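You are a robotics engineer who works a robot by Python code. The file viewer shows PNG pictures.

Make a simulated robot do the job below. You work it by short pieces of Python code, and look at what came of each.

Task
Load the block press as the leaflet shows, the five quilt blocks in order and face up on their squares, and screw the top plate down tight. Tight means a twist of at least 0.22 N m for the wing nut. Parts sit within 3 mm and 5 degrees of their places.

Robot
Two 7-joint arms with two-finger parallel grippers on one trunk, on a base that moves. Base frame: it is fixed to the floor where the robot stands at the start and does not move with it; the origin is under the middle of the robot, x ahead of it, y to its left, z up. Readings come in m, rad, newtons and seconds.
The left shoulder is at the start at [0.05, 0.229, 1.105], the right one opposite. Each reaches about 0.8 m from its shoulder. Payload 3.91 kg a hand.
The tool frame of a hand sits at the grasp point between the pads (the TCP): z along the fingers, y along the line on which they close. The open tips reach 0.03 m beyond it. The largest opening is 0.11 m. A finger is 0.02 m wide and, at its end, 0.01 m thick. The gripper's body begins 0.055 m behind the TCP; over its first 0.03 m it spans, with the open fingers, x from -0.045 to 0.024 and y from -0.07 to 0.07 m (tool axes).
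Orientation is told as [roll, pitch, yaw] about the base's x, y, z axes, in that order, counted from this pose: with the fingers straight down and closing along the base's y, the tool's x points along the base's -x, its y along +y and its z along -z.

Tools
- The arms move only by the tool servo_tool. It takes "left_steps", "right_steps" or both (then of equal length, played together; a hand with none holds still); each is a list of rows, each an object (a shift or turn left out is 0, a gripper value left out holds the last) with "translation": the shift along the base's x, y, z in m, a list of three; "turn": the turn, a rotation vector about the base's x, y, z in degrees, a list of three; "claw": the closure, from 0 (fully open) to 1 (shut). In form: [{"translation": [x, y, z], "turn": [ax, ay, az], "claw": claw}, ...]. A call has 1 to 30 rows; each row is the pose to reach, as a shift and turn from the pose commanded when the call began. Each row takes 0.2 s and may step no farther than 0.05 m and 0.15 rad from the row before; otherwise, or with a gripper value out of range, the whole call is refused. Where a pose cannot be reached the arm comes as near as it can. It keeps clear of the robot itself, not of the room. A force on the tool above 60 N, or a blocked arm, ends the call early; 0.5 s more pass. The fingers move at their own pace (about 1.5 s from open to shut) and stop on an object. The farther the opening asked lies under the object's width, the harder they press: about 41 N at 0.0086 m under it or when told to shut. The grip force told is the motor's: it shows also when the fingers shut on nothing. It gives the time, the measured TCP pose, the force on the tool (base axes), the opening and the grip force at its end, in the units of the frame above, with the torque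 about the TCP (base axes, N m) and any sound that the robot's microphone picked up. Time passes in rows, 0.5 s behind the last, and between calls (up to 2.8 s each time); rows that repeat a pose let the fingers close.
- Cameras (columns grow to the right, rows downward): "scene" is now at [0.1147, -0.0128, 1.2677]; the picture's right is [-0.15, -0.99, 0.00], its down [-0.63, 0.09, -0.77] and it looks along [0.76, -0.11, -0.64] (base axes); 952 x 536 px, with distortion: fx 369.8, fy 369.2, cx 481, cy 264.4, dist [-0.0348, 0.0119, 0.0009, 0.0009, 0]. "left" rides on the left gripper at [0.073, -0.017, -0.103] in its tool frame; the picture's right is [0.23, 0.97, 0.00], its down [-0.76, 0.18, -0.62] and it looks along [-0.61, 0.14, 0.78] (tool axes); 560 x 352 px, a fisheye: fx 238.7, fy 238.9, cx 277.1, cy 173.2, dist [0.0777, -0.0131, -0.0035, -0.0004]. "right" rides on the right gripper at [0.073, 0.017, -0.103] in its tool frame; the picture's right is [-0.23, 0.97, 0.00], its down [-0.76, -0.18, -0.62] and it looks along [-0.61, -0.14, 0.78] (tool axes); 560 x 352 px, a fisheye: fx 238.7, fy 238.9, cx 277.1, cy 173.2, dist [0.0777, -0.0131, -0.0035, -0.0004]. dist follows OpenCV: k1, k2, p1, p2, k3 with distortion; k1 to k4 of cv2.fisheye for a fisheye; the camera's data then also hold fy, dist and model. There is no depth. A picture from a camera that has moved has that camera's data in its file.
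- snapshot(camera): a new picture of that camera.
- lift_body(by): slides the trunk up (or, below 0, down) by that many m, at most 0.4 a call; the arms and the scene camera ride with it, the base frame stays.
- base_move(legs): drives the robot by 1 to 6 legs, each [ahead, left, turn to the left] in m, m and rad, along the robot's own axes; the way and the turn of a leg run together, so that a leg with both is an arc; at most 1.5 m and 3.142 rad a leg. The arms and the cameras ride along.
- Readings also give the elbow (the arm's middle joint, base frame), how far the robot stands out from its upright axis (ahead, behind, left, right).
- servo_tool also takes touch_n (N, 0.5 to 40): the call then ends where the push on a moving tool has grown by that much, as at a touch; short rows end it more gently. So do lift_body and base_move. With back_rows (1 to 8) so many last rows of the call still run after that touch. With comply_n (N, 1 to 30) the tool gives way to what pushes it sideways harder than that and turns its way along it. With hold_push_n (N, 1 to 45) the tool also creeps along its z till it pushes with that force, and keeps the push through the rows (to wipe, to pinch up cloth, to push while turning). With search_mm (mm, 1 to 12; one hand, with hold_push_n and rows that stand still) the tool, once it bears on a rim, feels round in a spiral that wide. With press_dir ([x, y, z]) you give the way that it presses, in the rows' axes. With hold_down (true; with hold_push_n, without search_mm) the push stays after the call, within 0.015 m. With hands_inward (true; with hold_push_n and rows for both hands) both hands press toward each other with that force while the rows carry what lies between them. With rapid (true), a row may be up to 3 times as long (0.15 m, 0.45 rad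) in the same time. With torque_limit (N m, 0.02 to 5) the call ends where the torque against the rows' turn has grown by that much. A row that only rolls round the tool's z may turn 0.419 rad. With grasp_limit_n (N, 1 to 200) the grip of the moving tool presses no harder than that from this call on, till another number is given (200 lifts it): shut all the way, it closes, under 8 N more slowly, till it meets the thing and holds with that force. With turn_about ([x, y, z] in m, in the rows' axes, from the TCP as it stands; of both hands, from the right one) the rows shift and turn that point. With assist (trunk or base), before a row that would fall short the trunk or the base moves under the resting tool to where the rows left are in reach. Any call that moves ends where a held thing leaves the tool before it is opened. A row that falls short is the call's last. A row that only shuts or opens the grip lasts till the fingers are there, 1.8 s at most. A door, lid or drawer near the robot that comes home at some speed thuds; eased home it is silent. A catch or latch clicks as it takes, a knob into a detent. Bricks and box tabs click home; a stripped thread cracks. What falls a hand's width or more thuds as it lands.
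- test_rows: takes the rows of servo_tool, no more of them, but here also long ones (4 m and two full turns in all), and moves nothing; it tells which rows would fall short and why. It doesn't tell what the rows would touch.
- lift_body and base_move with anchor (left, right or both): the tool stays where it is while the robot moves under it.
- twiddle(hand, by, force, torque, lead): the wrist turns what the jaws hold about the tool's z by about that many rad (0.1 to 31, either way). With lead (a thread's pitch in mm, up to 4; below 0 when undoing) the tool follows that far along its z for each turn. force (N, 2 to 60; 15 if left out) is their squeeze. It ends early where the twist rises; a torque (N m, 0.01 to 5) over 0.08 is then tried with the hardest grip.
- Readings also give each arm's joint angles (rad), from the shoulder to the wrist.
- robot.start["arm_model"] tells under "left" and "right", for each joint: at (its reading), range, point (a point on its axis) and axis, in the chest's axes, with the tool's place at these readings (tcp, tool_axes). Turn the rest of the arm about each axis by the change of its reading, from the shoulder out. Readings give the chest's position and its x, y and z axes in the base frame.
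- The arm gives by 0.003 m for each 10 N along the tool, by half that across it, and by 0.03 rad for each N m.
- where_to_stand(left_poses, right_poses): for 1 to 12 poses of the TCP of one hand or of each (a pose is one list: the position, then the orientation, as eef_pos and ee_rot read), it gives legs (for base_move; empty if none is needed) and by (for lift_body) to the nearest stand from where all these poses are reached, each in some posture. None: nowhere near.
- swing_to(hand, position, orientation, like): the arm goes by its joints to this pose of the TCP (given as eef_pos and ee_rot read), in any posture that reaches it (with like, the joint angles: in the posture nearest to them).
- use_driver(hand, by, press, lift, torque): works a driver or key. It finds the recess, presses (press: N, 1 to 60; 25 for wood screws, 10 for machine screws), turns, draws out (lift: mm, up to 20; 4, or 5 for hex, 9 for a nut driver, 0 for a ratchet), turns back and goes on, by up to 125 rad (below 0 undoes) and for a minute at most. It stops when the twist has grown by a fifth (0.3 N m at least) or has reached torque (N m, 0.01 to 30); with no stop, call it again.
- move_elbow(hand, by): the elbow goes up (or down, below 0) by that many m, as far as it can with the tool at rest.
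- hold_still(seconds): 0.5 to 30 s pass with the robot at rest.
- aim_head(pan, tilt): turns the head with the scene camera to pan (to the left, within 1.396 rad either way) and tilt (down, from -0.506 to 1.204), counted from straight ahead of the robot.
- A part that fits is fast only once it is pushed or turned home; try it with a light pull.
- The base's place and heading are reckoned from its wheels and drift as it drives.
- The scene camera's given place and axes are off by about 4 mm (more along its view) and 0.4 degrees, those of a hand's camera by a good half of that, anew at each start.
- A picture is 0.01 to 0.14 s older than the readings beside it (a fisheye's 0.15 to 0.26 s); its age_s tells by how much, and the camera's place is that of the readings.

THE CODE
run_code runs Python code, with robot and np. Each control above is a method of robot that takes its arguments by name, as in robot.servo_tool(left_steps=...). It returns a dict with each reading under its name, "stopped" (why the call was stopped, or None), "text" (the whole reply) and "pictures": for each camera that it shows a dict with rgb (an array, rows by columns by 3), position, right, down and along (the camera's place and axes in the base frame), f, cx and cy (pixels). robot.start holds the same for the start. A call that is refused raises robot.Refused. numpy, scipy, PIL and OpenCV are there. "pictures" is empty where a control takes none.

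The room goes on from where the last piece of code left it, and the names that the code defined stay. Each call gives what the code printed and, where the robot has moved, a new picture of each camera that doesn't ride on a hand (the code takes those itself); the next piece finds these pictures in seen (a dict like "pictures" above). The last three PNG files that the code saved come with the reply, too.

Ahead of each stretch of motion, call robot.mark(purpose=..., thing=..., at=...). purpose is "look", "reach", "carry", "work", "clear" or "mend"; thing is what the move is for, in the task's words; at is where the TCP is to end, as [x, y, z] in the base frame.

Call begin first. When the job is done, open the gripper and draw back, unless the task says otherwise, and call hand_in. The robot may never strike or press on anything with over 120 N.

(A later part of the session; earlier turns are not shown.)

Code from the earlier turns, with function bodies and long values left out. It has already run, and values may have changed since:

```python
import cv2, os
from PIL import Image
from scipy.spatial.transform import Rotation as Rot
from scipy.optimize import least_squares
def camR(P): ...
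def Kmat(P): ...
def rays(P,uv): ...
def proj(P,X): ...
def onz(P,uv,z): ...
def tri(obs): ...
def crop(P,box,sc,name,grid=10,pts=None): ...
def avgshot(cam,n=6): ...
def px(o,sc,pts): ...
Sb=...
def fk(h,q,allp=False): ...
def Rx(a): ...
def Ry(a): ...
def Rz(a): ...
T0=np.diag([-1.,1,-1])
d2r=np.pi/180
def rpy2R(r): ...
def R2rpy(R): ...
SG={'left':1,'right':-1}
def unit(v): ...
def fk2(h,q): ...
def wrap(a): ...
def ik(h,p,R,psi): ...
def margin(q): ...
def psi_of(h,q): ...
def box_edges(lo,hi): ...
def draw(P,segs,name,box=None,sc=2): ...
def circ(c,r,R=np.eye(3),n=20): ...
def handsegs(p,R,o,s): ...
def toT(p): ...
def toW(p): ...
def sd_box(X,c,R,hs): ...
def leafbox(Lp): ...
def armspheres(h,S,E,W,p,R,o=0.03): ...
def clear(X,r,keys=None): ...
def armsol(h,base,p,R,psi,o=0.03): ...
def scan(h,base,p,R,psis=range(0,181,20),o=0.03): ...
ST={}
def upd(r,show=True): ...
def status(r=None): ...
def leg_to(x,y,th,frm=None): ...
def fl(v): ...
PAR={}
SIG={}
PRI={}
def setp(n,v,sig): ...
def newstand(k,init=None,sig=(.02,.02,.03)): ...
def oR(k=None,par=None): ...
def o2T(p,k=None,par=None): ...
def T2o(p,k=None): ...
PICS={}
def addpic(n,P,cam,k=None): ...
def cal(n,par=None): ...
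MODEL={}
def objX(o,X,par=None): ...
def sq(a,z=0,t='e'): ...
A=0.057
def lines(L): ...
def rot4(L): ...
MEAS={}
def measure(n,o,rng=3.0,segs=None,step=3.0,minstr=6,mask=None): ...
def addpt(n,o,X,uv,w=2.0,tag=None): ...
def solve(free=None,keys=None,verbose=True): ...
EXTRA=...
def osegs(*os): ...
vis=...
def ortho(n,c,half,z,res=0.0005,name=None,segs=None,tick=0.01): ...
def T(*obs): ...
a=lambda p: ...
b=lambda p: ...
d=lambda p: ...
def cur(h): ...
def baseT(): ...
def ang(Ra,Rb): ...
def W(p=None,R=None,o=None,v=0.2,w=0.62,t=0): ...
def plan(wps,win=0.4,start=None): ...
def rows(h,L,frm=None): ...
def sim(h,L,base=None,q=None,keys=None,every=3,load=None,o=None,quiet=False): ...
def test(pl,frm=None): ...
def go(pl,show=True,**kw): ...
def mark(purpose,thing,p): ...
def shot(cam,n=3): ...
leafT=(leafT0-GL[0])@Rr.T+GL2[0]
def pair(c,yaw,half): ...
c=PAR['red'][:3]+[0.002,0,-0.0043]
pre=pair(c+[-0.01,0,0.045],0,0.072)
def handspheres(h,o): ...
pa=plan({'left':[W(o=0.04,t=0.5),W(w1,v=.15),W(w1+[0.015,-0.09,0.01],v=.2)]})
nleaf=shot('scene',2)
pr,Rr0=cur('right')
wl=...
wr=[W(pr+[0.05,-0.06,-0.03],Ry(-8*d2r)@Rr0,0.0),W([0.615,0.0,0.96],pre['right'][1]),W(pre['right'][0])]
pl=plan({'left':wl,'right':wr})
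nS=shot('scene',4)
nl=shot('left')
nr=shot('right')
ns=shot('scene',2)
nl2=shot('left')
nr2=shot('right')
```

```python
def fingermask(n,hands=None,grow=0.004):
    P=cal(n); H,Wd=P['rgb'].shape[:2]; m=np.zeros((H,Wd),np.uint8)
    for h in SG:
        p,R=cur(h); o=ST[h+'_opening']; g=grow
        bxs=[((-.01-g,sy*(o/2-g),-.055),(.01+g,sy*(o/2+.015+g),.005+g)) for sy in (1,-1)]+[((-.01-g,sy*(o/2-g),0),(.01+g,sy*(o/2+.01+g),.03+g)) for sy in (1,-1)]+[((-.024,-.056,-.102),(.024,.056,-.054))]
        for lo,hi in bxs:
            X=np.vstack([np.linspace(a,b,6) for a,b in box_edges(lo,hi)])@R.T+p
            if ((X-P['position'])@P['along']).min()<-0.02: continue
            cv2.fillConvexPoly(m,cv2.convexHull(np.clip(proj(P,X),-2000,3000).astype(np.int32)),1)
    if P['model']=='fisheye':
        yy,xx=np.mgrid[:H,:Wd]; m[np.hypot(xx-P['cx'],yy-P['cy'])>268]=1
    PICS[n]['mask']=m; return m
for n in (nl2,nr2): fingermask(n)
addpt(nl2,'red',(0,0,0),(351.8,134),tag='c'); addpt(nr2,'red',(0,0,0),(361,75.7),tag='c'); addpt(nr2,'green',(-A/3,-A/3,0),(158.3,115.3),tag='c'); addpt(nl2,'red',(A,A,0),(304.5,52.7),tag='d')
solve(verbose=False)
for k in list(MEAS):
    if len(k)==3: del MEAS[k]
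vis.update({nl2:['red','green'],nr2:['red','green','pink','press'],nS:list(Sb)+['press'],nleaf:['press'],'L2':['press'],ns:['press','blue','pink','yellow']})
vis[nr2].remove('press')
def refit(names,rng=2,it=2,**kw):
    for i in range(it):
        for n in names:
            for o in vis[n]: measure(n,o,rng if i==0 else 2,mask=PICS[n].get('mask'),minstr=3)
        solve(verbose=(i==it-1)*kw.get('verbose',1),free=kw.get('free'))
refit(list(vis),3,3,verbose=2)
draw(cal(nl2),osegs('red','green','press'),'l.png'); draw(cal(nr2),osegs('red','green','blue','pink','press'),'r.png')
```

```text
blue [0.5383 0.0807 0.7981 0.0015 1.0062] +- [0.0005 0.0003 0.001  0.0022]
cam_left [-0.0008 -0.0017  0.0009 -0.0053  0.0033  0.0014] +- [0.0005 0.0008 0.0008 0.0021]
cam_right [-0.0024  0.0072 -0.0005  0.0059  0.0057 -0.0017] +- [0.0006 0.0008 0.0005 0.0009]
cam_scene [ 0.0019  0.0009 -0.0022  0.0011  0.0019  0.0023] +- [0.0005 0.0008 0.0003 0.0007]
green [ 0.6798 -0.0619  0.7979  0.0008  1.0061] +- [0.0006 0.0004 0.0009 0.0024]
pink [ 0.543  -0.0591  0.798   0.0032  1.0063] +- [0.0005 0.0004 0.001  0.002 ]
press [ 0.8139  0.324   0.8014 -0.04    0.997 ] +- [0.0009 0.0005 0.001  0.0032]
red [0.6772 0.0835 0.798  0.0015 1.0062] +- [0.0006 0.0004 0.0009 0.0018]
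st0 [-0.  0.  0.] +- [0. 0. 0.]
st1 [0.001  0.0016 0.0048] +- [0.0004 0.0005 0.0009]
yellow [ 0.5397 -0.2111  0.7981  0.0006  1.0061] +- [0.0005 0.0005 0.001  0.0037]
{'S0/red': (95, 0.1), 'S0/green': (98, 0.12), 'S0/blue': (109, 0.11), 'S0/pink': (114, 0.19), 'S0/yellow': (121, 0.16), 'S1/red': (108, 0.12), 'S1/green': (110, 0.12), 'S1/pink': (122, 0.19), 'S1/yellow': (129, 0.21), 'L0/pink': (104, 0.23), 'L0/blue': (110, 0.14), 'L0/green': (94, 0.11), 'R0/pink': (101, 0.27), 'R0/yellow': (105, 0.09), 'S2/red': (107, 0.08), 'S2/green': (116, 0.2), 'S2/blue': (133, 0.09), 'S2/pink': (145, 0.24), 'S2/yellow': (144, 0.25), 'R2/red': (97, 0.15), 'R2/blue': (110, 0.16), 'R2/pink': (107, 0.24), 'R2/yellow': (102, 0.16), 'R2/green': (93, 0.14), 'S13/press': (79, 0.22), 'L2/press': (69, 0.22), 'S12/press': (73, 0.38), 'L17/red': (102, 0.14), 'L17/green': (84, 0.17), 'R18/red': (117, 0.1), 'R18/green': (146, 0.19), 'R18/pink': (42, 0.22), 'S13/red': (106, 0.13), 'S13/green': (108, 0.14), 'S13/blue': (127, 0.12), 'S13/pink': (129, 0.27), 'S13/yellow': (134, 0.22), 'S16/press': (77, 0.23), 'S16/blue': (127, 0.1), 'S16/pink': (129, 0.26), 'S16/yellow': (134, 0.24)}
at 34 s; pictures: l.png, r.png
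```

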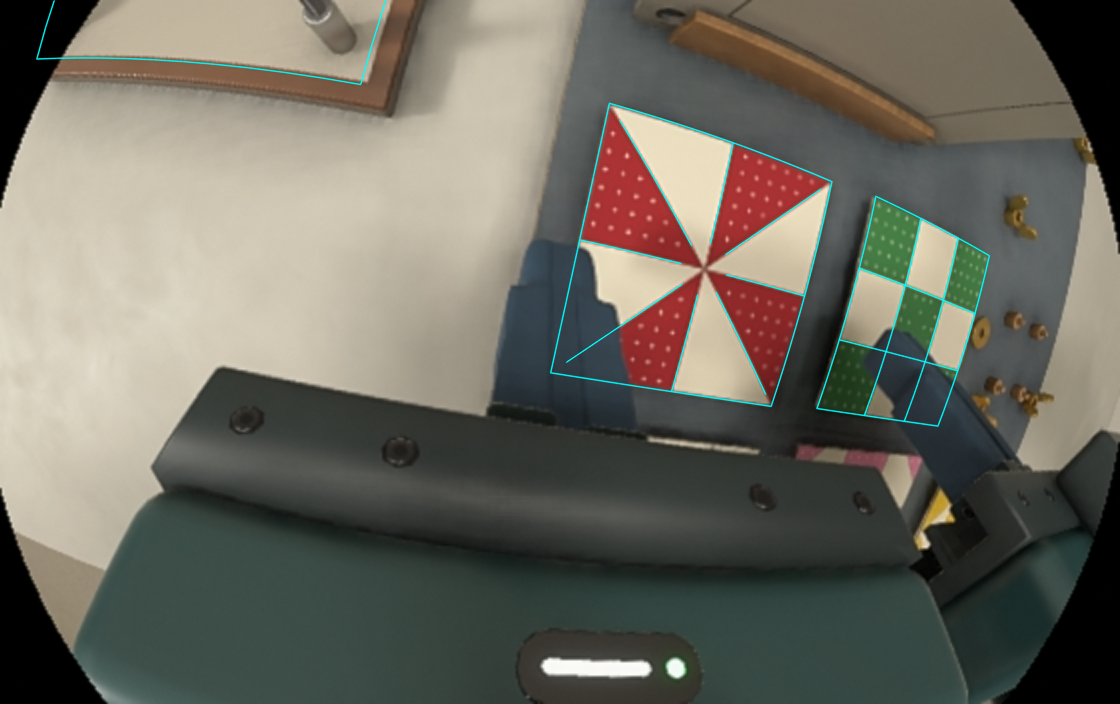

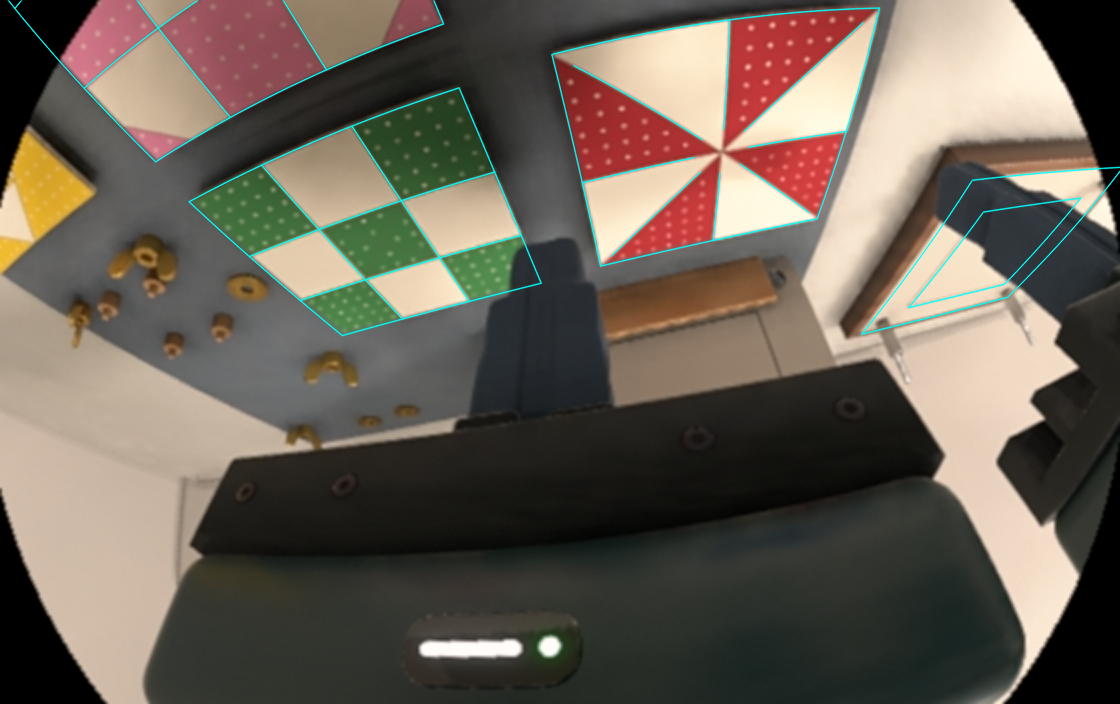

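```python
CAMT={}
for h,n,rd in (('left','L0',robot.start),('right','R0',robot.start)):
    R=rpy2R(rd[h+'_ee_rot']); print(h,R.T@(PICS[n]['position']-rd[h+'_eef_pos']),(R.T@PICS[n]['R0']).T.ravel())
for h,n in (('left',nl2),('right',nr2)):
    R=rpy2R(ST[h+'_ee_rot']); print(h,R.T@(PICS[n]['position']-ST[h+'_eef_pos']),(R.T@PICS[n]['R0']).T.ravel())
    CAMT[h]=(R.T@(PICS[n]['position']-ST[h+'_eef_pos']),R.T@PICS[n]['R0'])
def toolcam(n,c=None):
    P=dict(PICS[n]); p,R=CAMT[P['cam']]; c=np.zeros(6) if c is None else c
    P['position']=p+R@c[:3]; P['right'],P['down'],P['along']=(R@Rot.from_rotvec(c[3:]).as_matrix()).T; return P
def padsegs(o):
    S=[]
    for s in (1,-1):
        y=s*o/2; S+=[((.01,y,.03),(-.01,y,.03)),((.01,y,.03),(.01,y,-.03)),((-.01,y,.03),(-.01,y,-.03)),((.01,y,.03),(.01,y+s*.01,.03)),((.01,y+s*.01,.03),(.01,y+s*.01,.005))]
    return [(np.array(a),np.array(b)) for a,b in S]
def tile(items,name,cols=None):
    ims=[]
    for P,segs,box,sc in items: draw(P,segs,'tmp.jpg',box,sc); ims.append(np.array(Image.open('tmp.jpg')))
    cols=cols or len(ims); Image.fromarray(np.vstack([np.hstack(ims[i:i+cols]) for i in range(0,len(ims),cols)])).save(name)
tile([(toolcam('L2'),padsegs(.11),(145,92,205,162),8),(toolcam('L2'),padsegs(.11),(340,130,400,200),8),(toolcam(nl2),padsegs(0),(250,105,310,175),8),(toolcam('R0'),padsegs(.11),(155,130,215,200),8),(toolcam('R0'),padsegs(.11),(350,92,410,162),8),(toolcam(nr2),padsegs(0),(245,105,305,175),8)],'a.png',3)
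```

```text
left [ 0.0727 -0.0158 -0.1033] [ 0.2269  0.9739  0.0008 -0.7618  0.178  -0.6229 -0.6068  0.1407  0.7823]
right [ 0.0742  0.0185 -0.1023] [-0.2301  0.9732 -0.0003 -0.7608 -0.1801 -0.6235 -0.6068 -0.1433  0.7818]
left [ 0.0742 -0.0175 -0.1015] [ 0.2267  0.974   0.0005 -0.7602  0.1773 -0.6251 -0.6089  0.1413  0.7806]
right [ 0.0737  0.0181 -0.1017] [-0.2284  0.9736 -0.0003 -0.7614 -0.1788 -0.6231 -0.6067 -0.1422  0.7821]
at 34 s; pictures: a.png
```

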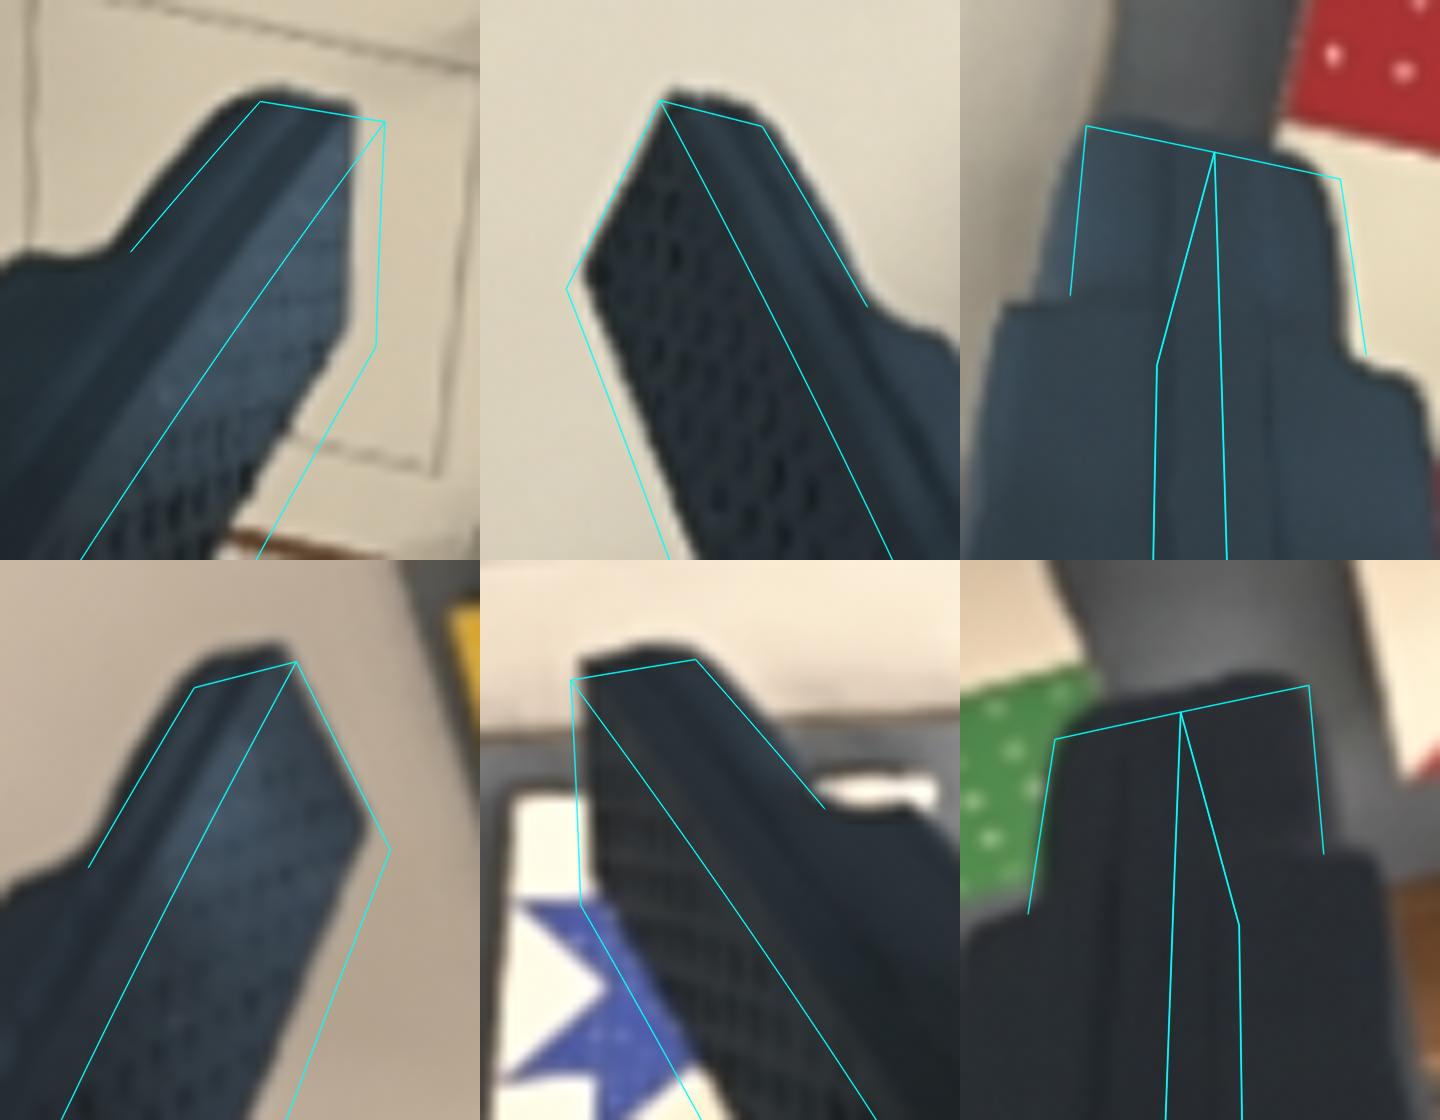

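```python
# camera relative to the chain's own pose: compare with joint model too
for h in SG:
    S_,E_,W_,p,R=fk2(h,ST[h+'_joint angles']); Rb=np.array(ST['chest axes']).T
    print(h,'joint model - reading',(np.array(ST['chest position'])+Rb@p-ST[h+'_eef_pos'])*1000, np.degrees(Rot.from_matrix(Rb@R@rpy2R(ST[h+'_ee_rot']).T).as_rotvec()))
    r0=robot.start; S_,E_,W_,p,R=fk2(h,r0[h+'_joint angles']); print('   start',(np.array(r0['chest position'])+p-r0[h+'_eef_pos'])*1000)
nomR={'left':np.array([[0.2268,0.974,0.0],[-0.761,0.177,-0.624],[-0.608,0.1415,0.781]]).T}
nomR['right']=np.array([[-0.2268,0.974,0.0],[-0.761,-0.177,-0.624],[-0.608,-0.1415,0.781]]).T
for h in SG:
    u,_,vt=np.linalg.svd(nomR[h]); CAMT[h]=(np.array([0.0733,-SG[h]*0.017,-0.1028]),u@vt)
X4=np.array([(.01,-.055,.03),(-.01,-.055,.03),(.01,.055,.03),(-.01,.055,.03)])
obs={'left':('L2',[(188.9,104.5),(188.0,132.4),(363.0,140.9),(352.3,163.3)]),'right':('R0',[(190.4,140.0),(200.4,162.5),(361.9,104.1),(363.6,131.5)])}
CM={}
for h in SG:
    n,uv=obs[h]
    f=lambda c:np.r_[(proj(toolcam(n,c),X4*[.97,1,1])-uv).ravel()/.4,c/[.002,.002,.003,.004,.004,.004]]
    s=least_squares(f,np.zeros(6),x_scale=.001); CM[h]=s.x; print(h,s.x,s.fun[:8]*.4)
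def tipsegs(p,R,o=0): return [(p+R@a,p+R@b) for a,b in box_edges((-.01,-.01-o/2,.005),(.01,.01+o/2,.03))]
for h in SG: PAR['cam_'+h][:]=CM[h]
for n in (nl2,nr2):
    bak=PAR['red'].copy(); PRI['red'][4]=1; SIG['red'][4]=1e-5; ex_=EXTRA[:]; EXTRA.clear()
    solve(['red'],keys=[(n,'red')]); PAR['red'][:]=bak; EXTRA+=ex_
tile([(cal(nl2),tipsegs(*cur('right')),(410,140,490,220),8),(cal(nr2),tipsegs(*cur('left')),(450,60,530,140),8)],'a.png')
```

```text
left joint model - reading [ 0.4328  0.7586 -0.6737] [ 0.0271  0.0021 -0.1056]
   start [-1.1566  1.9771  0.8262]
right joint model - reading [0.5381 0.7135 0.1479] [ 0.0861 -0.0245  0.0986]
   start [0.3265 0.8738 0.2736]
left [ 0.0003 -0.0008  0.005  -0.0007 -0.0005  0.002 ] [ 0.094  -0.1626  0.1357  0.1227  0.3536 -0.5569 -0.6093  0.6204]
right [ 0.001  -0.0001  0.0034 -0.0005  0.0014 -0.002 ] [-0.6397 -0.3999  0.9286  0.4736  0.2053 -0.3039 -0.4349  0.2583]
red [0.6764 0.0822 0.7937 0.0006 1.    ] +- [0.0001 0.0004 0.0007 0.0028]
{}
red [ 0.6784  0.0865  0.7917 -0.0012  1.    ] +- [0.0004 0.0002 0.0005 0.0027]
{}
at 34 s; pictures: a.png
```

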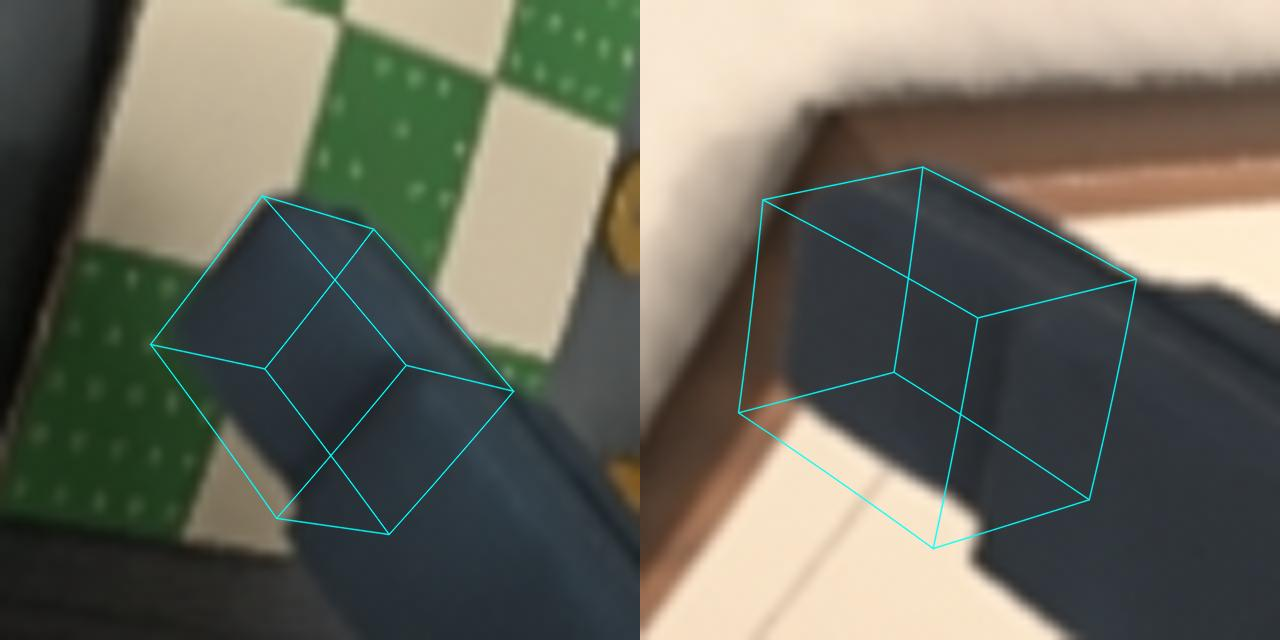

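```python
for c_ in ('scene','left','right'): setp('k_'+c_,[0,0,0],[.005,.003,.003])
for h in SG: setp('cam_'+h,CM[h],[.0005,.0005,.001,.003,.003,.003])
def addpic(n,P,cam,k=None):
    P=dict(P); P['cam']=cam; P['st']=CUR if k is None else k; P['R0']=camR(P); P['rgb']=np.asarray(P['rgb'],np.float32); PICS[n]=P
    setp('e_'+n,np.zeros(6),[.0007]*3+[.0015]*3 if cam=='scene' else [.002]*3+[.004]*3); return n
for n in list(PICS): setp('e_'+n,np.zeros(6),[.0007]*3+[.0015]*3 if PICS[n]['cam']=='scene' else [.002]*3+[.004]*3)
def cal(n,par=None):
    P=PICS[n]; c=PAR['cam_'+P['cam']]; e=PAR['e_'+n]; k=PAR['k_'+P['cam']]
    R=Rot.from_rotvec(e[3:]).as_matrix()@oR(P['st'])@P['R0']@Rot.from_rotvec(c[3:]).as_matrix()
    Q=dict(P); Q['position']=o2T(P['position']+P['R0']@c[:3],P['st'])+e[:3]; Q['right'],Q['down'],Q['along']=R.T
    Q['f']=P['f']*(1+k[0]); Q['fy']=P['fy']*(1+k[0]); Q['cx']=P['cx']+k[1]*P['f']; Q['cy']=P['cy']+k[2]*P['f']; return Q
def deps(k): return {k[1],'st%d'%PICS[k[0]]['st'],'cam_'+PICS[k[0]]['cam'],'k_'+PICS[k[0]]['cam'],'e_'+k[0]}
def solve(free=None,keys=None,verbose=True,its=4):
    keys=[k for k in (keys or MEAS) if len(MEAS[k])]
    if free is None: free=sorted(set().union(*[deps(k) for k in keys]))
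    dep={k:deps(k)&set(free) for k in keys}; keys=[k for k in keys if dep[k]]
    off=dict(zip(free,np.r_[0,np.cumsum([len(PAR[f]) for f in free])])); N=sum(len(PAR[f]) for f in free)
    def res(k):
        M=MEAS[k]; return ((proj(cal(k[0]),objX(k[1],M[:,:3]))-M[:,3:5])*M[:,5:7]).sum(1)*M[:,7]
    for it in range(its):
        Hs=np.zeros((N,N)); g=np.zeros(N)
        for k in keys:
            r=res(k); cols=[];J=[]
            for f in dep[k]:
                for j in range(len(PAR[f])):
                    PAR[f][j]+=1e-6; J.append((res(k)-r)/1e-6); PAR[f][j]-=1e-6; cols.append(off[f]+j)
            J=np.array(J).T; w=1/(1+(r/(2 if it<2 and len(k)==2 else .6 if len(k)==2 else 20))**2)/0.4**2*min(1,40/len(r))
            Hs[np.ix_(cols,cols)]+=J.T@(J*w[:,None]); g[cols]+=J.T@(r*w)
        for f in free:
            i=off[f]+np.arange(len(PAR[f])); Hs[i,i]+=1/SIG[f]**2; g[i]+=(PAR[f]-PRI[f])/SIG[f]**2
        for a,b,j,d,sg in EXTRA:
            r=PAR[a][j]-PAR[b][j]-d; v=np.zeros(N)
            if a in off: v[off[a]+j]=1
            if b in off: v[off[b]+j]=-1
            Hs+=np.outer(v,v)/sg**2; g+=v*r/sg**2
        dx=np.linalg.solve(Hs,-g)
        for f in free: PAR[f]+=dx[off[f]:off[f]+len(PAR[f])]
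    C=np.sqrt(np.diag(np.linalg.inv(Hs)))
    if verbose:
        for f in free: print(f,PAR[f],'+-',C[off[f]:off[f]+len(PAR[f])][:4])
        print({'/'.join(k[:2]):(len(MEAS[k]),round(float(np.median(np.abs(res(k)))),2)) for k in keys if len(k)==2 and (verbose>1 or np.median(np.abs(res(k)))>.4)})
SIG['red'][4]=0.02
solve(verbose=False); vis[nl2].append('press'); refit(list(vis),2,1,verbose=1)
def seen(n):
    """TCP pose in T as the hand camera tells it"""
    P=cal(n); h=P['cam']; p,R=CAMT[h]; c=CM[h]; Rc=R@Rot.from_rotvec(c[3:]).as_matrix(); pc=p+R@c[:3]
    Rt=camR(P)@Rc.T; return P['position']-Rt@pc,Rt
for h,n in (('left',nl2),('right',nr2)): print(h,seen(n)[0],cur(h)[0],np.degrees(ang(seen(n)[1],cur(h)[1])))
```

```text
blue [ 0.5372  0.0814  0.7952 -0.0001  1.006 ] +- [0.0013 0.0012 0.0014 0.0023]
cam_left [ 0.0002 -0.0009  0.0045 -0.0011 -0.0004  0.0032] +- [0.0005 0.0005 0.0009 0.0024]
cam_right [ 0.0008  0.0002  0.0035  0.0001  0.0008 -0.003 ] +- [0.0005 0.0005 0.0009 0.0023]
cam_scene [-0.0002  0.0031  0.      0.0004  0.0036  0.003 ] +- [0.0011 0.0011 0.0018 0.0019]
e_L0 [-0.0005  0.0008  0.0001  0.0018  0.0011 -0.0008] +- [0.0014 0.0014 0.0014 0.003 ]
e_L17 [-0.0002  0.0022  0.0021  0.0023  0.0015 -0.0001] +- [0.0013 0.0011 0.0012 0.003 ]
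e_L2 [-0.0002  0.0006 -0.0009  0.0018  0.0003  0.0001] +- [0.0016 0.0015 0.0015 0.0032]
e_R0 [ 0.0022 -0.0005 -0.0011 -0.001  -0.0001  0.0004] +- [0.0014 0.0015 0.0014 0.0028]
e_R18 [-0.0021 -0.0022  0.0041 -0.0004  0.0013  0.0001] +- [0.0011 0.0011 0.0011 0.0022]
e_R2 [ 0.0018 -0.0002 -0.0006 -0.0002  0.0001  0.0002] +- [0.0011 0.0011 0.0013 0.0025]
e_S0 [-0.0004 -0.0001  0.0003 -0.0001  0.0002 -0.0001] +- [0.0006 0.0006 0.0006 0.001 ]
e_S1 [ 0.0001  0.      0.      0.0005 -0.0001 -0.0002] +- [0.0006 0.0006 0.0006 0.0011]
e_S12 [-0.0001  0.      0.      0.0003  0.0002  0.0004] +- [0.0007 0.0007 0.0007 0.0013]
e_S13 [-0.     -0.     -0.0002 -0.0005  0.     -0.0002] +- [0.0005 0.0005 0.0005 0.0009]
e_S16 [ 0.     -0.0001 -0.0002 -0.0005  0.     -0.0002] +- [0.0005 0.0005 0.0005 0.0009]
e_S2 [ 0.0002  0.0001 -0.0001  0.      0.0001 -0.0002] +- [0.0005 0.0005 0.0005 0.0009]
green [ 0.6783 -0.0616  0.7951 -0.0011  1.0061] +- [0.0016 0.0013 0.0015 0.0024]
k_left [-0.0015  0.0002  0.0002] +- [0.0026 0.0025 0.0024]
k_right [-0.005   0.0005  0.0006] +- [0.0024 0.0025 0.0023]
k_scene [-0.0017 -0.0005 -0.0006] +- [0.0022 0.0015 0.0019]
pink [ 0.5415 -0.0585  0.7951  0.0018  1.0062] +- [0.0013 0.0012 0.0014 0.0022]
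press [ 0.8139  0.3241  0.7968 -0.041   0.9985] +- [0.0026 0.0017 0.0021 0.0029]
red [0.6758 0.084  0.7951 0.0002 1.006 ] +- [0.0016 0.0013 0.0014 0.0022]
st0 [-0.  0.  0.] +- [0. 0. 0.]
st1 [0.0007 0.001  0.0054] +- [0.0012 0.0012 0.0016]
yellow [ 0.5383 -0.2106  0.7951 -0.0009  1.0059] +- [0.0014 0.0013 0.0015 0.0029]
{}
left [0.6519 0.1587 0.8716] [0.651  0.1557 0.8698] 0.21504994097581778
right [0.6488 0.0091 0.8721] [0.6508 0.0105 0.8693] 0.2104620801904702
at 34 s; pictures: none, as the robot has not moved
```

```python
DP={'left':seen(nl2)[0]-cur('left')[0],'right':seen(nr2)[0]-cur('right')[0]}
def pairc(c,yaw,half):
    g=pair(c,yaw,half); return {h:(g[h][0]-DP[h],g[h][1]) for h in SG}
c=PAR['red'][:3]+[0.002,-0.0005,0]
g1=pairc(c+[0,0,0.02],0,0.072); g2=pairc(c+[0,0,-0.013],0,0.072)
mark('reach','red quilt block',g2['left'][0])
pl=plan({h:[W(*g1[h],v=.03),W(*g2[h],v=.02)] for h in SG},win=0.2)
go(pl,touch_n=3)
nl3=shot('left'); nr3=shot('right')
for n in (nl3,nr3): fingermask(n)
PAR['e_'+nl3][:]=PAR['e_'+nl2]; PAR['e_'+nr3][:]=PAR['e_'+nr2]
vis[nl3]=['red','green']; vis[nr3]=['red','green']
refit([nl3,nr3],3,2,free=['e_'+nl3,'e_'+nr3])
for h,n in (('left',nl3),('right',nr3)): print(h,seen(n)[0],cur(h)[0],'lowest corner',(seen(n)[0]+seen(n)[1][:,2]*.03)[2]-.0042-.0005)
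draw(cal(nl3),osegs('red','green'),'l.png'); draw(cal(nr3),osegs('red','green'),'r.png')
```

```text
Traceback (most recent call last):
  File "code29", line 2, in <module>
    DP={'left':seen(nl2)[0]-cur('left')[0],'right':seen(nr2)[0]-cur('right')[0]}
               ~~~~^^^^^
TypeError: 'dict' object is not callable
at 34 s; pictures: none, as the robot has not moved
```

```python
def tseen(n):
    P=cal(n); h=P['cam']; p,R=CAMT[h]; c=CM[h]; Rc=R@Rot.from_rotvec(c[3:]).as_matrix(); pc=p+R@c[:3]
    Rt=camR(P)@Rc.T; return P['position']-Rt@pc,Rt
DP={'left':tseen(nl2)[0]-cur('left')[0],'right':tseen(nr2)[0]-cur('right')[0]}
def pairc(c,yaw,half):
    g=pair(c,yaw,half); return {h:(g[h][0]-DP[h],g[h][1]) for h in SG}
c=PAR['red'][:3]+[0.002,-0.0005,0]
g1=pairc(c+[0,0,0.02],0,0.072); g2=pairc(c+[0,0,-0.013],0,0.072)
mark('reach','red quilt block',g2['left'][0])
pl=plan({h:[W(*g1[h],v=.03),W(*g2[h],v=.02)] for h in SG},win=0.2)
go(pl,touch_n=3)
nl3=shot('left'); nr3=shot('right')
for n in (nl3,nr3): fingermask(n)
PAR['e_'+nl3][:]=PAR['e_'+nl2]; PAR['e_'+nr3][:]=PAR['e_'+nr2]
vis[nl3]=['red','green']; vis[nr3]=['red','green']
refit([nl3,nr3],3,2,free=['e_'+nl3,'e_'+nr3])
for h,n in (('left',nl3),('right',nr3)): print(h,tseen(n)[0],cur(h)[0],'lowest corner',(tseen(n)[0]+tseen(n)[1][:,2]*.03)[2]-.0042-.0005)
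draw(cal(nl3),osegs('red','green'),'l.png'); draw(cal(nr3),osegs('red','green'),'r.png')
```

```text
t 37.3 stopped: stopped in row 13 (right hand): the force on the tool changed by as much as was asked; the commanded pose now lies on the row's line, as far along as the tool got base [0.165, 0.2441, -0.107] chest z 1.1106
  left [0.6771 0.0734 0.8194] [  3.4  25.  174.8] F [0.5, 0.0, -0.6] T [-0.01, 0.02, -0.01] open 0.0 grip 31.5 
     q [1.639, -0.204, -2.101, 1.164, -1.758, 0.977, 1.534] psi 61
  right [ 0.6641 -0.0686  0.8196] [  3.2 -24.8  -8.1] F [-0.6, -0.2, 0.5] T [0.01, -0.04, -0.02] open 0.0 grip 27.8 
     q [1.37, 0.951, -1.689, 1.775, -2.094, 1.021, -2.126] psi 85
  >> left joints allow a turn about the tool's z of: [4.538, -1.92]
  >> right joints allow a turn about the tool's z of: [5.934, -0.873]
  >> stops so far: 1
  >> stopped in row 13 (right hand): the force on the tool changed by as much as was asked; the commanded pose now lies on the row's line, as far along as the tool got
e_L19 [ 0.0005  0.0004 -0.0013  0.0016  0.0017 -0.0001] +- [0.0004 0.0002 0.0004 0.0014]
e_R20 [-0.001   0.0002  0.0042 -0.006   0.0126 -0.0081] +- [0.0001 0.0002 0.0002 0.001 ]
{'R20/green': (88, 0.56)}
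left [0.6669 0.1545 0.8185] [0.6653 0.1546 0.8194] lowest corner 0.7866188563650248
right [0.6652 0.0127 0.8218] [0.6695 0.0121 0.8196] lowest corner 0.7897451166358245
at 37 s; pictures: scene, l.png, r.png
```

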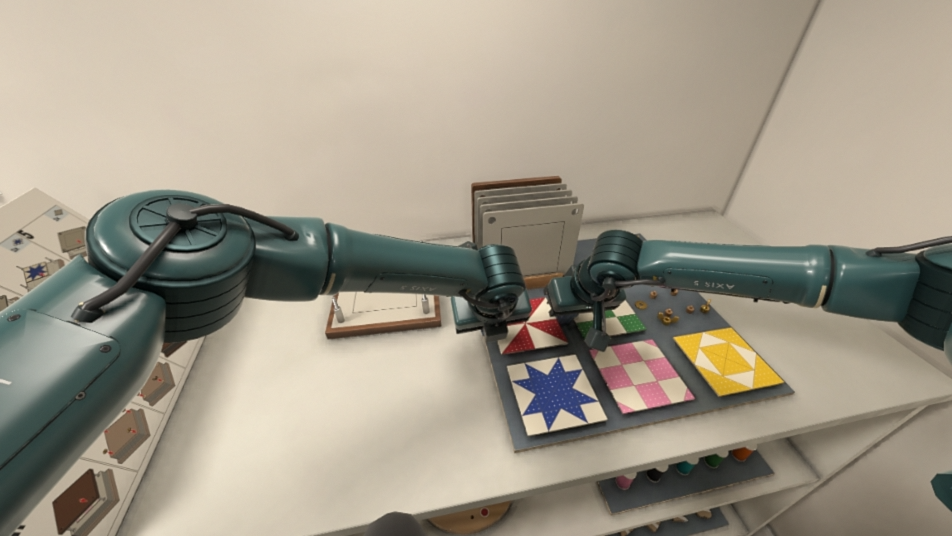

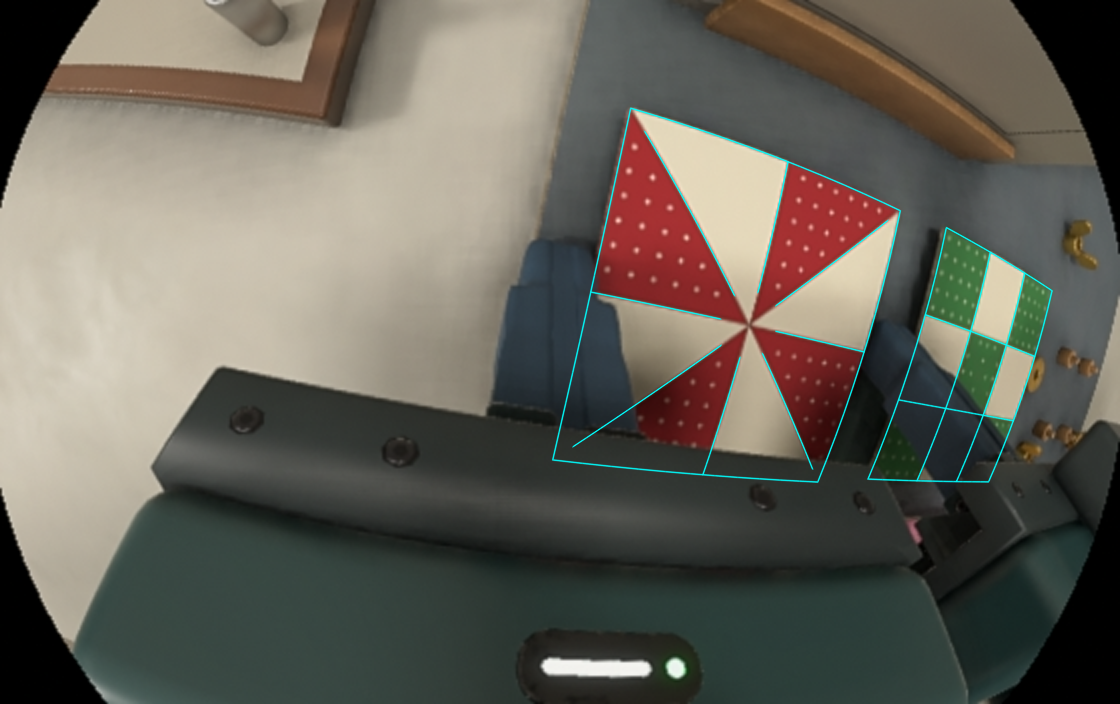

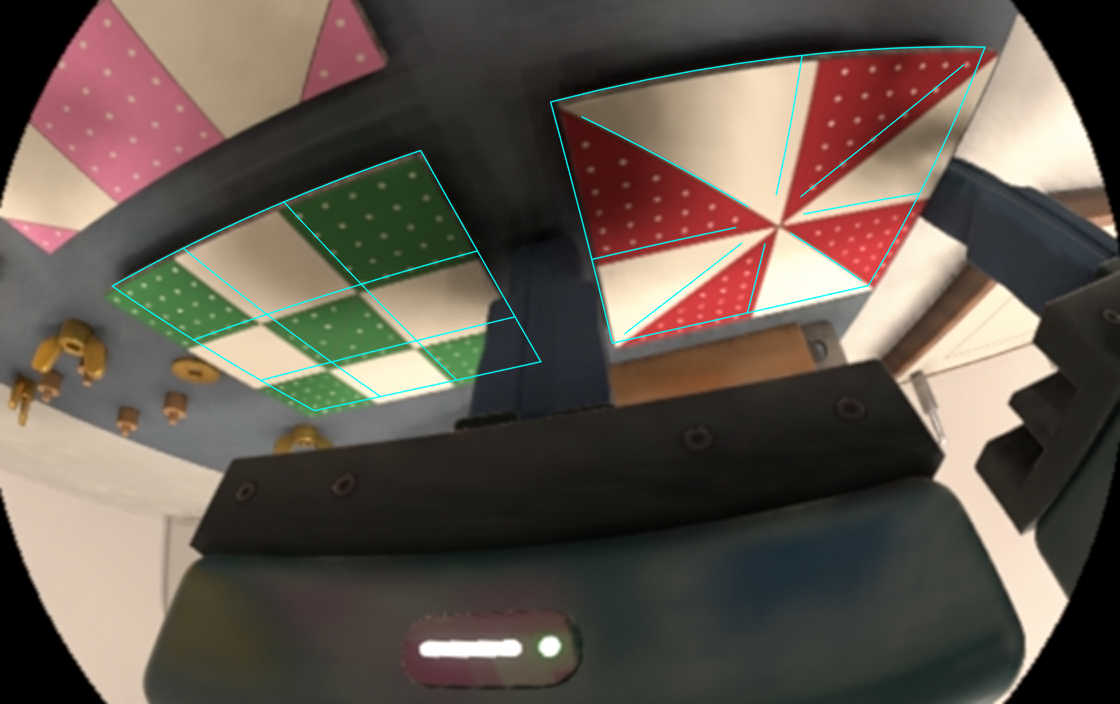

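```python
for n in (nl2,nr2): SIG['e_'+n][:3]=.006
for n in ('L0','R0','L2','R2',nl3,nr3): SIG['e_'+n][:]=[.001]*3+[.002]*3
for n in (nl3,nr3): PAR['e_'+n][:]=0
addpt(nr3,'red',(0,0,0),(389.3,112.7),tag='c'); addpt(nr3,'green',(-A/3,-A/3,0),(131,161),tag='c'); addpt(nr3,'red',(-A,A,0),(498,26),tag='d')
for o in ('red','green'): del MEAS[(nr3,o)]
solve(['e_'+nr3,'e_'+nl3])
for k in list(MEAS):
    if len(k)==3: del MEAS[k]
vis[nl3].append('press'); vis[nr3].append('pink')
refit([nl3,nr3],2,2)
for h,n in (('left',nl3),('right',nr3)): print(h,tseen(n)[0],cur(h)[0],'lowest corner',(tseen(n)[0]+tseen(n)[1][:,2]*.03)[2]-.0042-.0005)
draw(cal(nr3),osegs('red','green','pink'),'r.png')
crop(PICS[nr3],(150,0,350,200),6,'a.png',grid=0)
```

```text
e_R20 [-0.0005 -0.0025 -0.0007  0.0025  0.0034 -0.001 ] +- [0.0002 0.0003 0.0002 0.0012]
e_L19 [ 0.0003  0.0004 -0.0013  0.0016  0.0007 -0.    ] +- [0.0003 0.0002 0.0004 0.0011]
{}
blue [ 0.5364  0.0808  0.7976 -0.0006  1.0019] +- [0.0009 0.0008 0.0009 0.0021]
cam_left [ 0.0003 -0.0008  0.0044 -0.0014 -0.0005  0.0036] +- [0.0004 0.0004 0.0008 0.0021]
cam_right [ 0.0007  0.0003  0.0035 -0.0003  0.0006 -0.0022] +- [0.0005 0.0005 0.0008 0.002 ]
cam_scene [-0.0002  0.0023  0.0003  0.0009  0.0037  0.0034] +- [0.0009 0.0009 0.0017 0.0018]
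e_L0 [-0.0008  0.0001  0.0003  0.0001  0.001  -0.001 ] +- [0.0008 0.0008 0.0008 0.0017]
e_L17 [-0.0008  0.0025  0.0034  0.0013  0.0015  0.0001] +- [0.001  0.0008 0.0008 0.002 ]
e_L19 [-0.0004  0.0006  0.0002  0.0005  0.0007  0.0003] +- [0.0008 0.0007 0.0007 0.0016]
e_L2 [ 0.0002  0.0005 -0.0003  0.0012 -0.0002  0.0005] +- [0.0008 0.0008 0.0009 0.0017]
e_R0 [ 0.0009 -0.0002 -0.0001 -0.0007 -0.0006  0.0005] +- [0.0008 0.0008 0.0008 0.0016]
e_R18 [-0.0029 -0.0011  0.006  -0.0012  0.0019 -0.0004] +- [0.0007 0.0007 0.0007 0.0016]
e_R2 [ 0.0007  0.0004  0.0004 -0.0003 -0.0004  0.0002] +- [0.0007 0.0007 0.0007 0.0015]
e_R20 [-0.0007 -0.0014  0.0001  0.0014  0.0006 -0.0003] +- [0.0007 0.0006 0.0007 0.0013]
e_S0 [-0.0003 -0.      0.0002 -0.0001  0.0003 -0.0001] +- [0.0006 0.0006 0.0006 0.001 ]
e_S1 [ 0.0002  0.0001  0.0001  0.0005 -0.0004 -0.0002] +- [0.0006 0.0006 0.0006 0.001 ]
e_S12 [-0.     -0.0001  0.0001 -0.     -0.0001  0.0001] +- [0.0006 0.0006 0.0007 0.0013]
e_S13 [-0.0001  0.     -0.0002 -0.0002  0.     -0.    ] +- [0.0005 0.0005 0.0005 0.0009]
e_S16 [ 0.     -0.     -0.0002 -0.0001  0.     -0.    ] +- [0.0005 0.0005 0.0005 0.0009]
e_S2 [ 0.0002  0.     -0.0001  0.      0.0001 -0.0002] +- [0.0005 0.0005 0.0005 0.0009]
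green [ 0.6771 -0.0617  0.7975 -0.0013  1.0018] +- [0.001  0.0009 0.0009 0.002 ]
k_left [-0.0011  0.0002 -0.0001] +- [0.0017 0.0023 0.0021]
k_right [-0.003   0.0001 -0.0002] +- [0.0018 0.0023 0.002 ]
k_scene [-0.0018 -0.0007 -0.0006] +- [0.0022 0.0015 0.0018]
pink [ 0.5406 -0.0584  0.7976  0.0011  1.0021] +- [0.0009 0.0008 0.0009 0.0019]
press [ 0.8143  0.3229  0.7977 -0.0417  0.9986] +- [0.0013 0.0012 0.001  0.0027]
red [0.6746 0.0834 0.7975 0.0002 1.0019] +- [0.001  0.0009 0.0009 0.0019]
st0 [-0.  0.  0.] +- [0. 0. 0.]
st1 [ 0.0001 -0.0001  0.0054] +- [0.0009 0.0009 0.0014]
yellow [ 0.5374 -0.2099  0.7975 -0.0015  1.0017] +- [0.0009 0.0009 0.0009 0.0028]
{}
left [0.6656 0.1534 0.82  ] [0.6649 0.1535 0.8194] lowest corner 0.7881768037057968
right [0.6661 0.0111 0.819 ] [0.669  0.011  0.8196] lowest corner 0.7870670868792653
at 37 s; pictures: r.png, a.png
```

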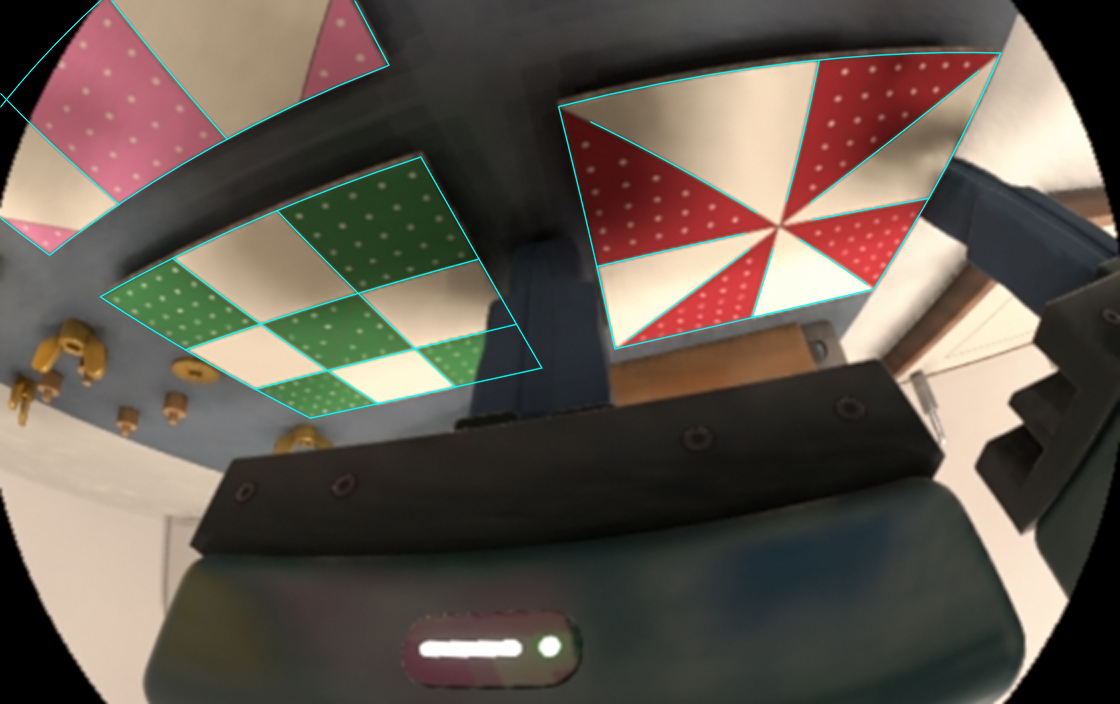

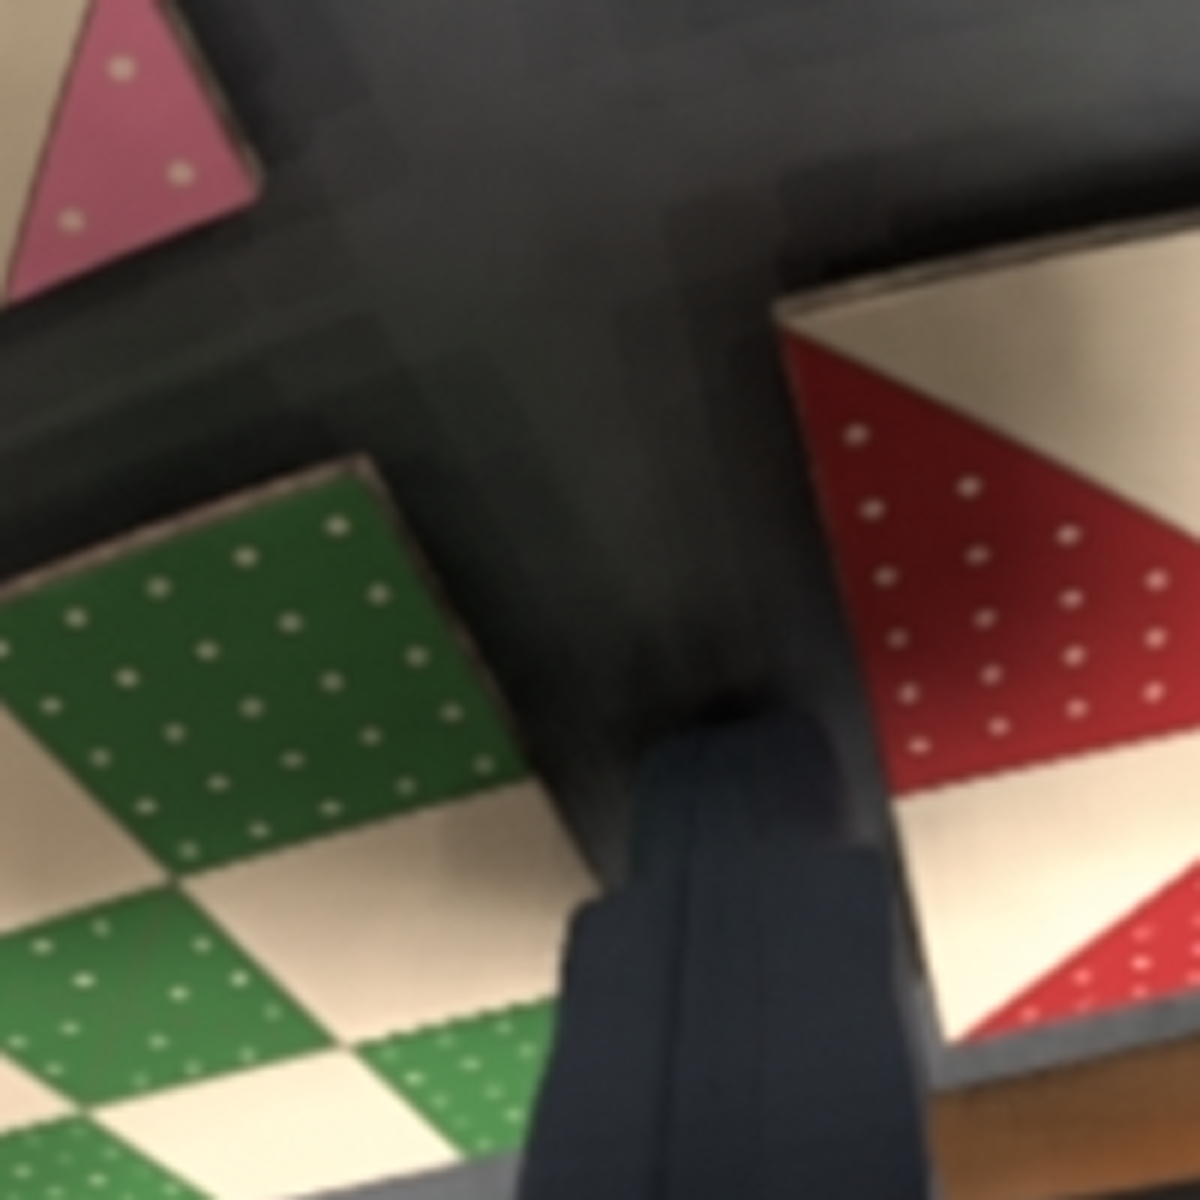

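```python
pL,RLc=cur('left'); pR,RRc=cur('right')
mark('reach','red quilt block',pL+[-.002,-.001,.0012])
tl=(pL+[-.002,-.0007,.0008],RLc,None); tr=(pR+[-.003,.003,.0015],RRc,None)
upd(robot.servo_tool(left_steps=rows('left',[tl]),right_steps=rows('right',[tr])),False)
upd(robot.servo_tool(left_steps=[{}]*4,right_steps=[{}]*4,hold_push_n=10,hands_inward=True))
print(cur('left')[0],cur('right')[0])
nl4=shot('left',2); nr4=shot('right',2)
draw(cal(nl4),osegs('red','green'),'l.png'); draw(cal(nr4),osegs('red','green'),'r.png')
```

```text
t 38.7 stopped: None base [0.165, 0.2441, -0.107] chest z 1.1106
  left [0.6777 0.0686 0.8207] [  2.5  25.1 174.9] F [0.8, 10.8, 1.0] T [0.25, 0.04, 0.07] open 0.0 grip 31.8 
     q [1.635, -0.225, -2.098, 1.14, -1.751, 0.998, 1.529] psi 61
  right [ 0.6609 -0.0632  0.8215] [  2.3 -24.9  -8.5] F [-2.1, -9.5, 1.8] T [-0.21, -0.02, -0.11] open 0.0 grip 28.6 
     q [1.374, 0.937, -1.689, 1.787, -2.115, 1.049, -2.093] psi 85
  >> left_mean force: [0.54, 7.1, 0.92]
  >> right_mean force: [-0.67, -6.7, 0.61]
  >> left joints allow a turn about the tool's z of: [4.538, -1.571]
  >> right joints allow a turn about the tool's z of: [5.934, -1.047]
  >> stops so far: 1
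[0.666  0.1488 0.8207] [0.6652 0.0159 0.8215]
at 39 s; pictures: scene, l.png, r.png
```

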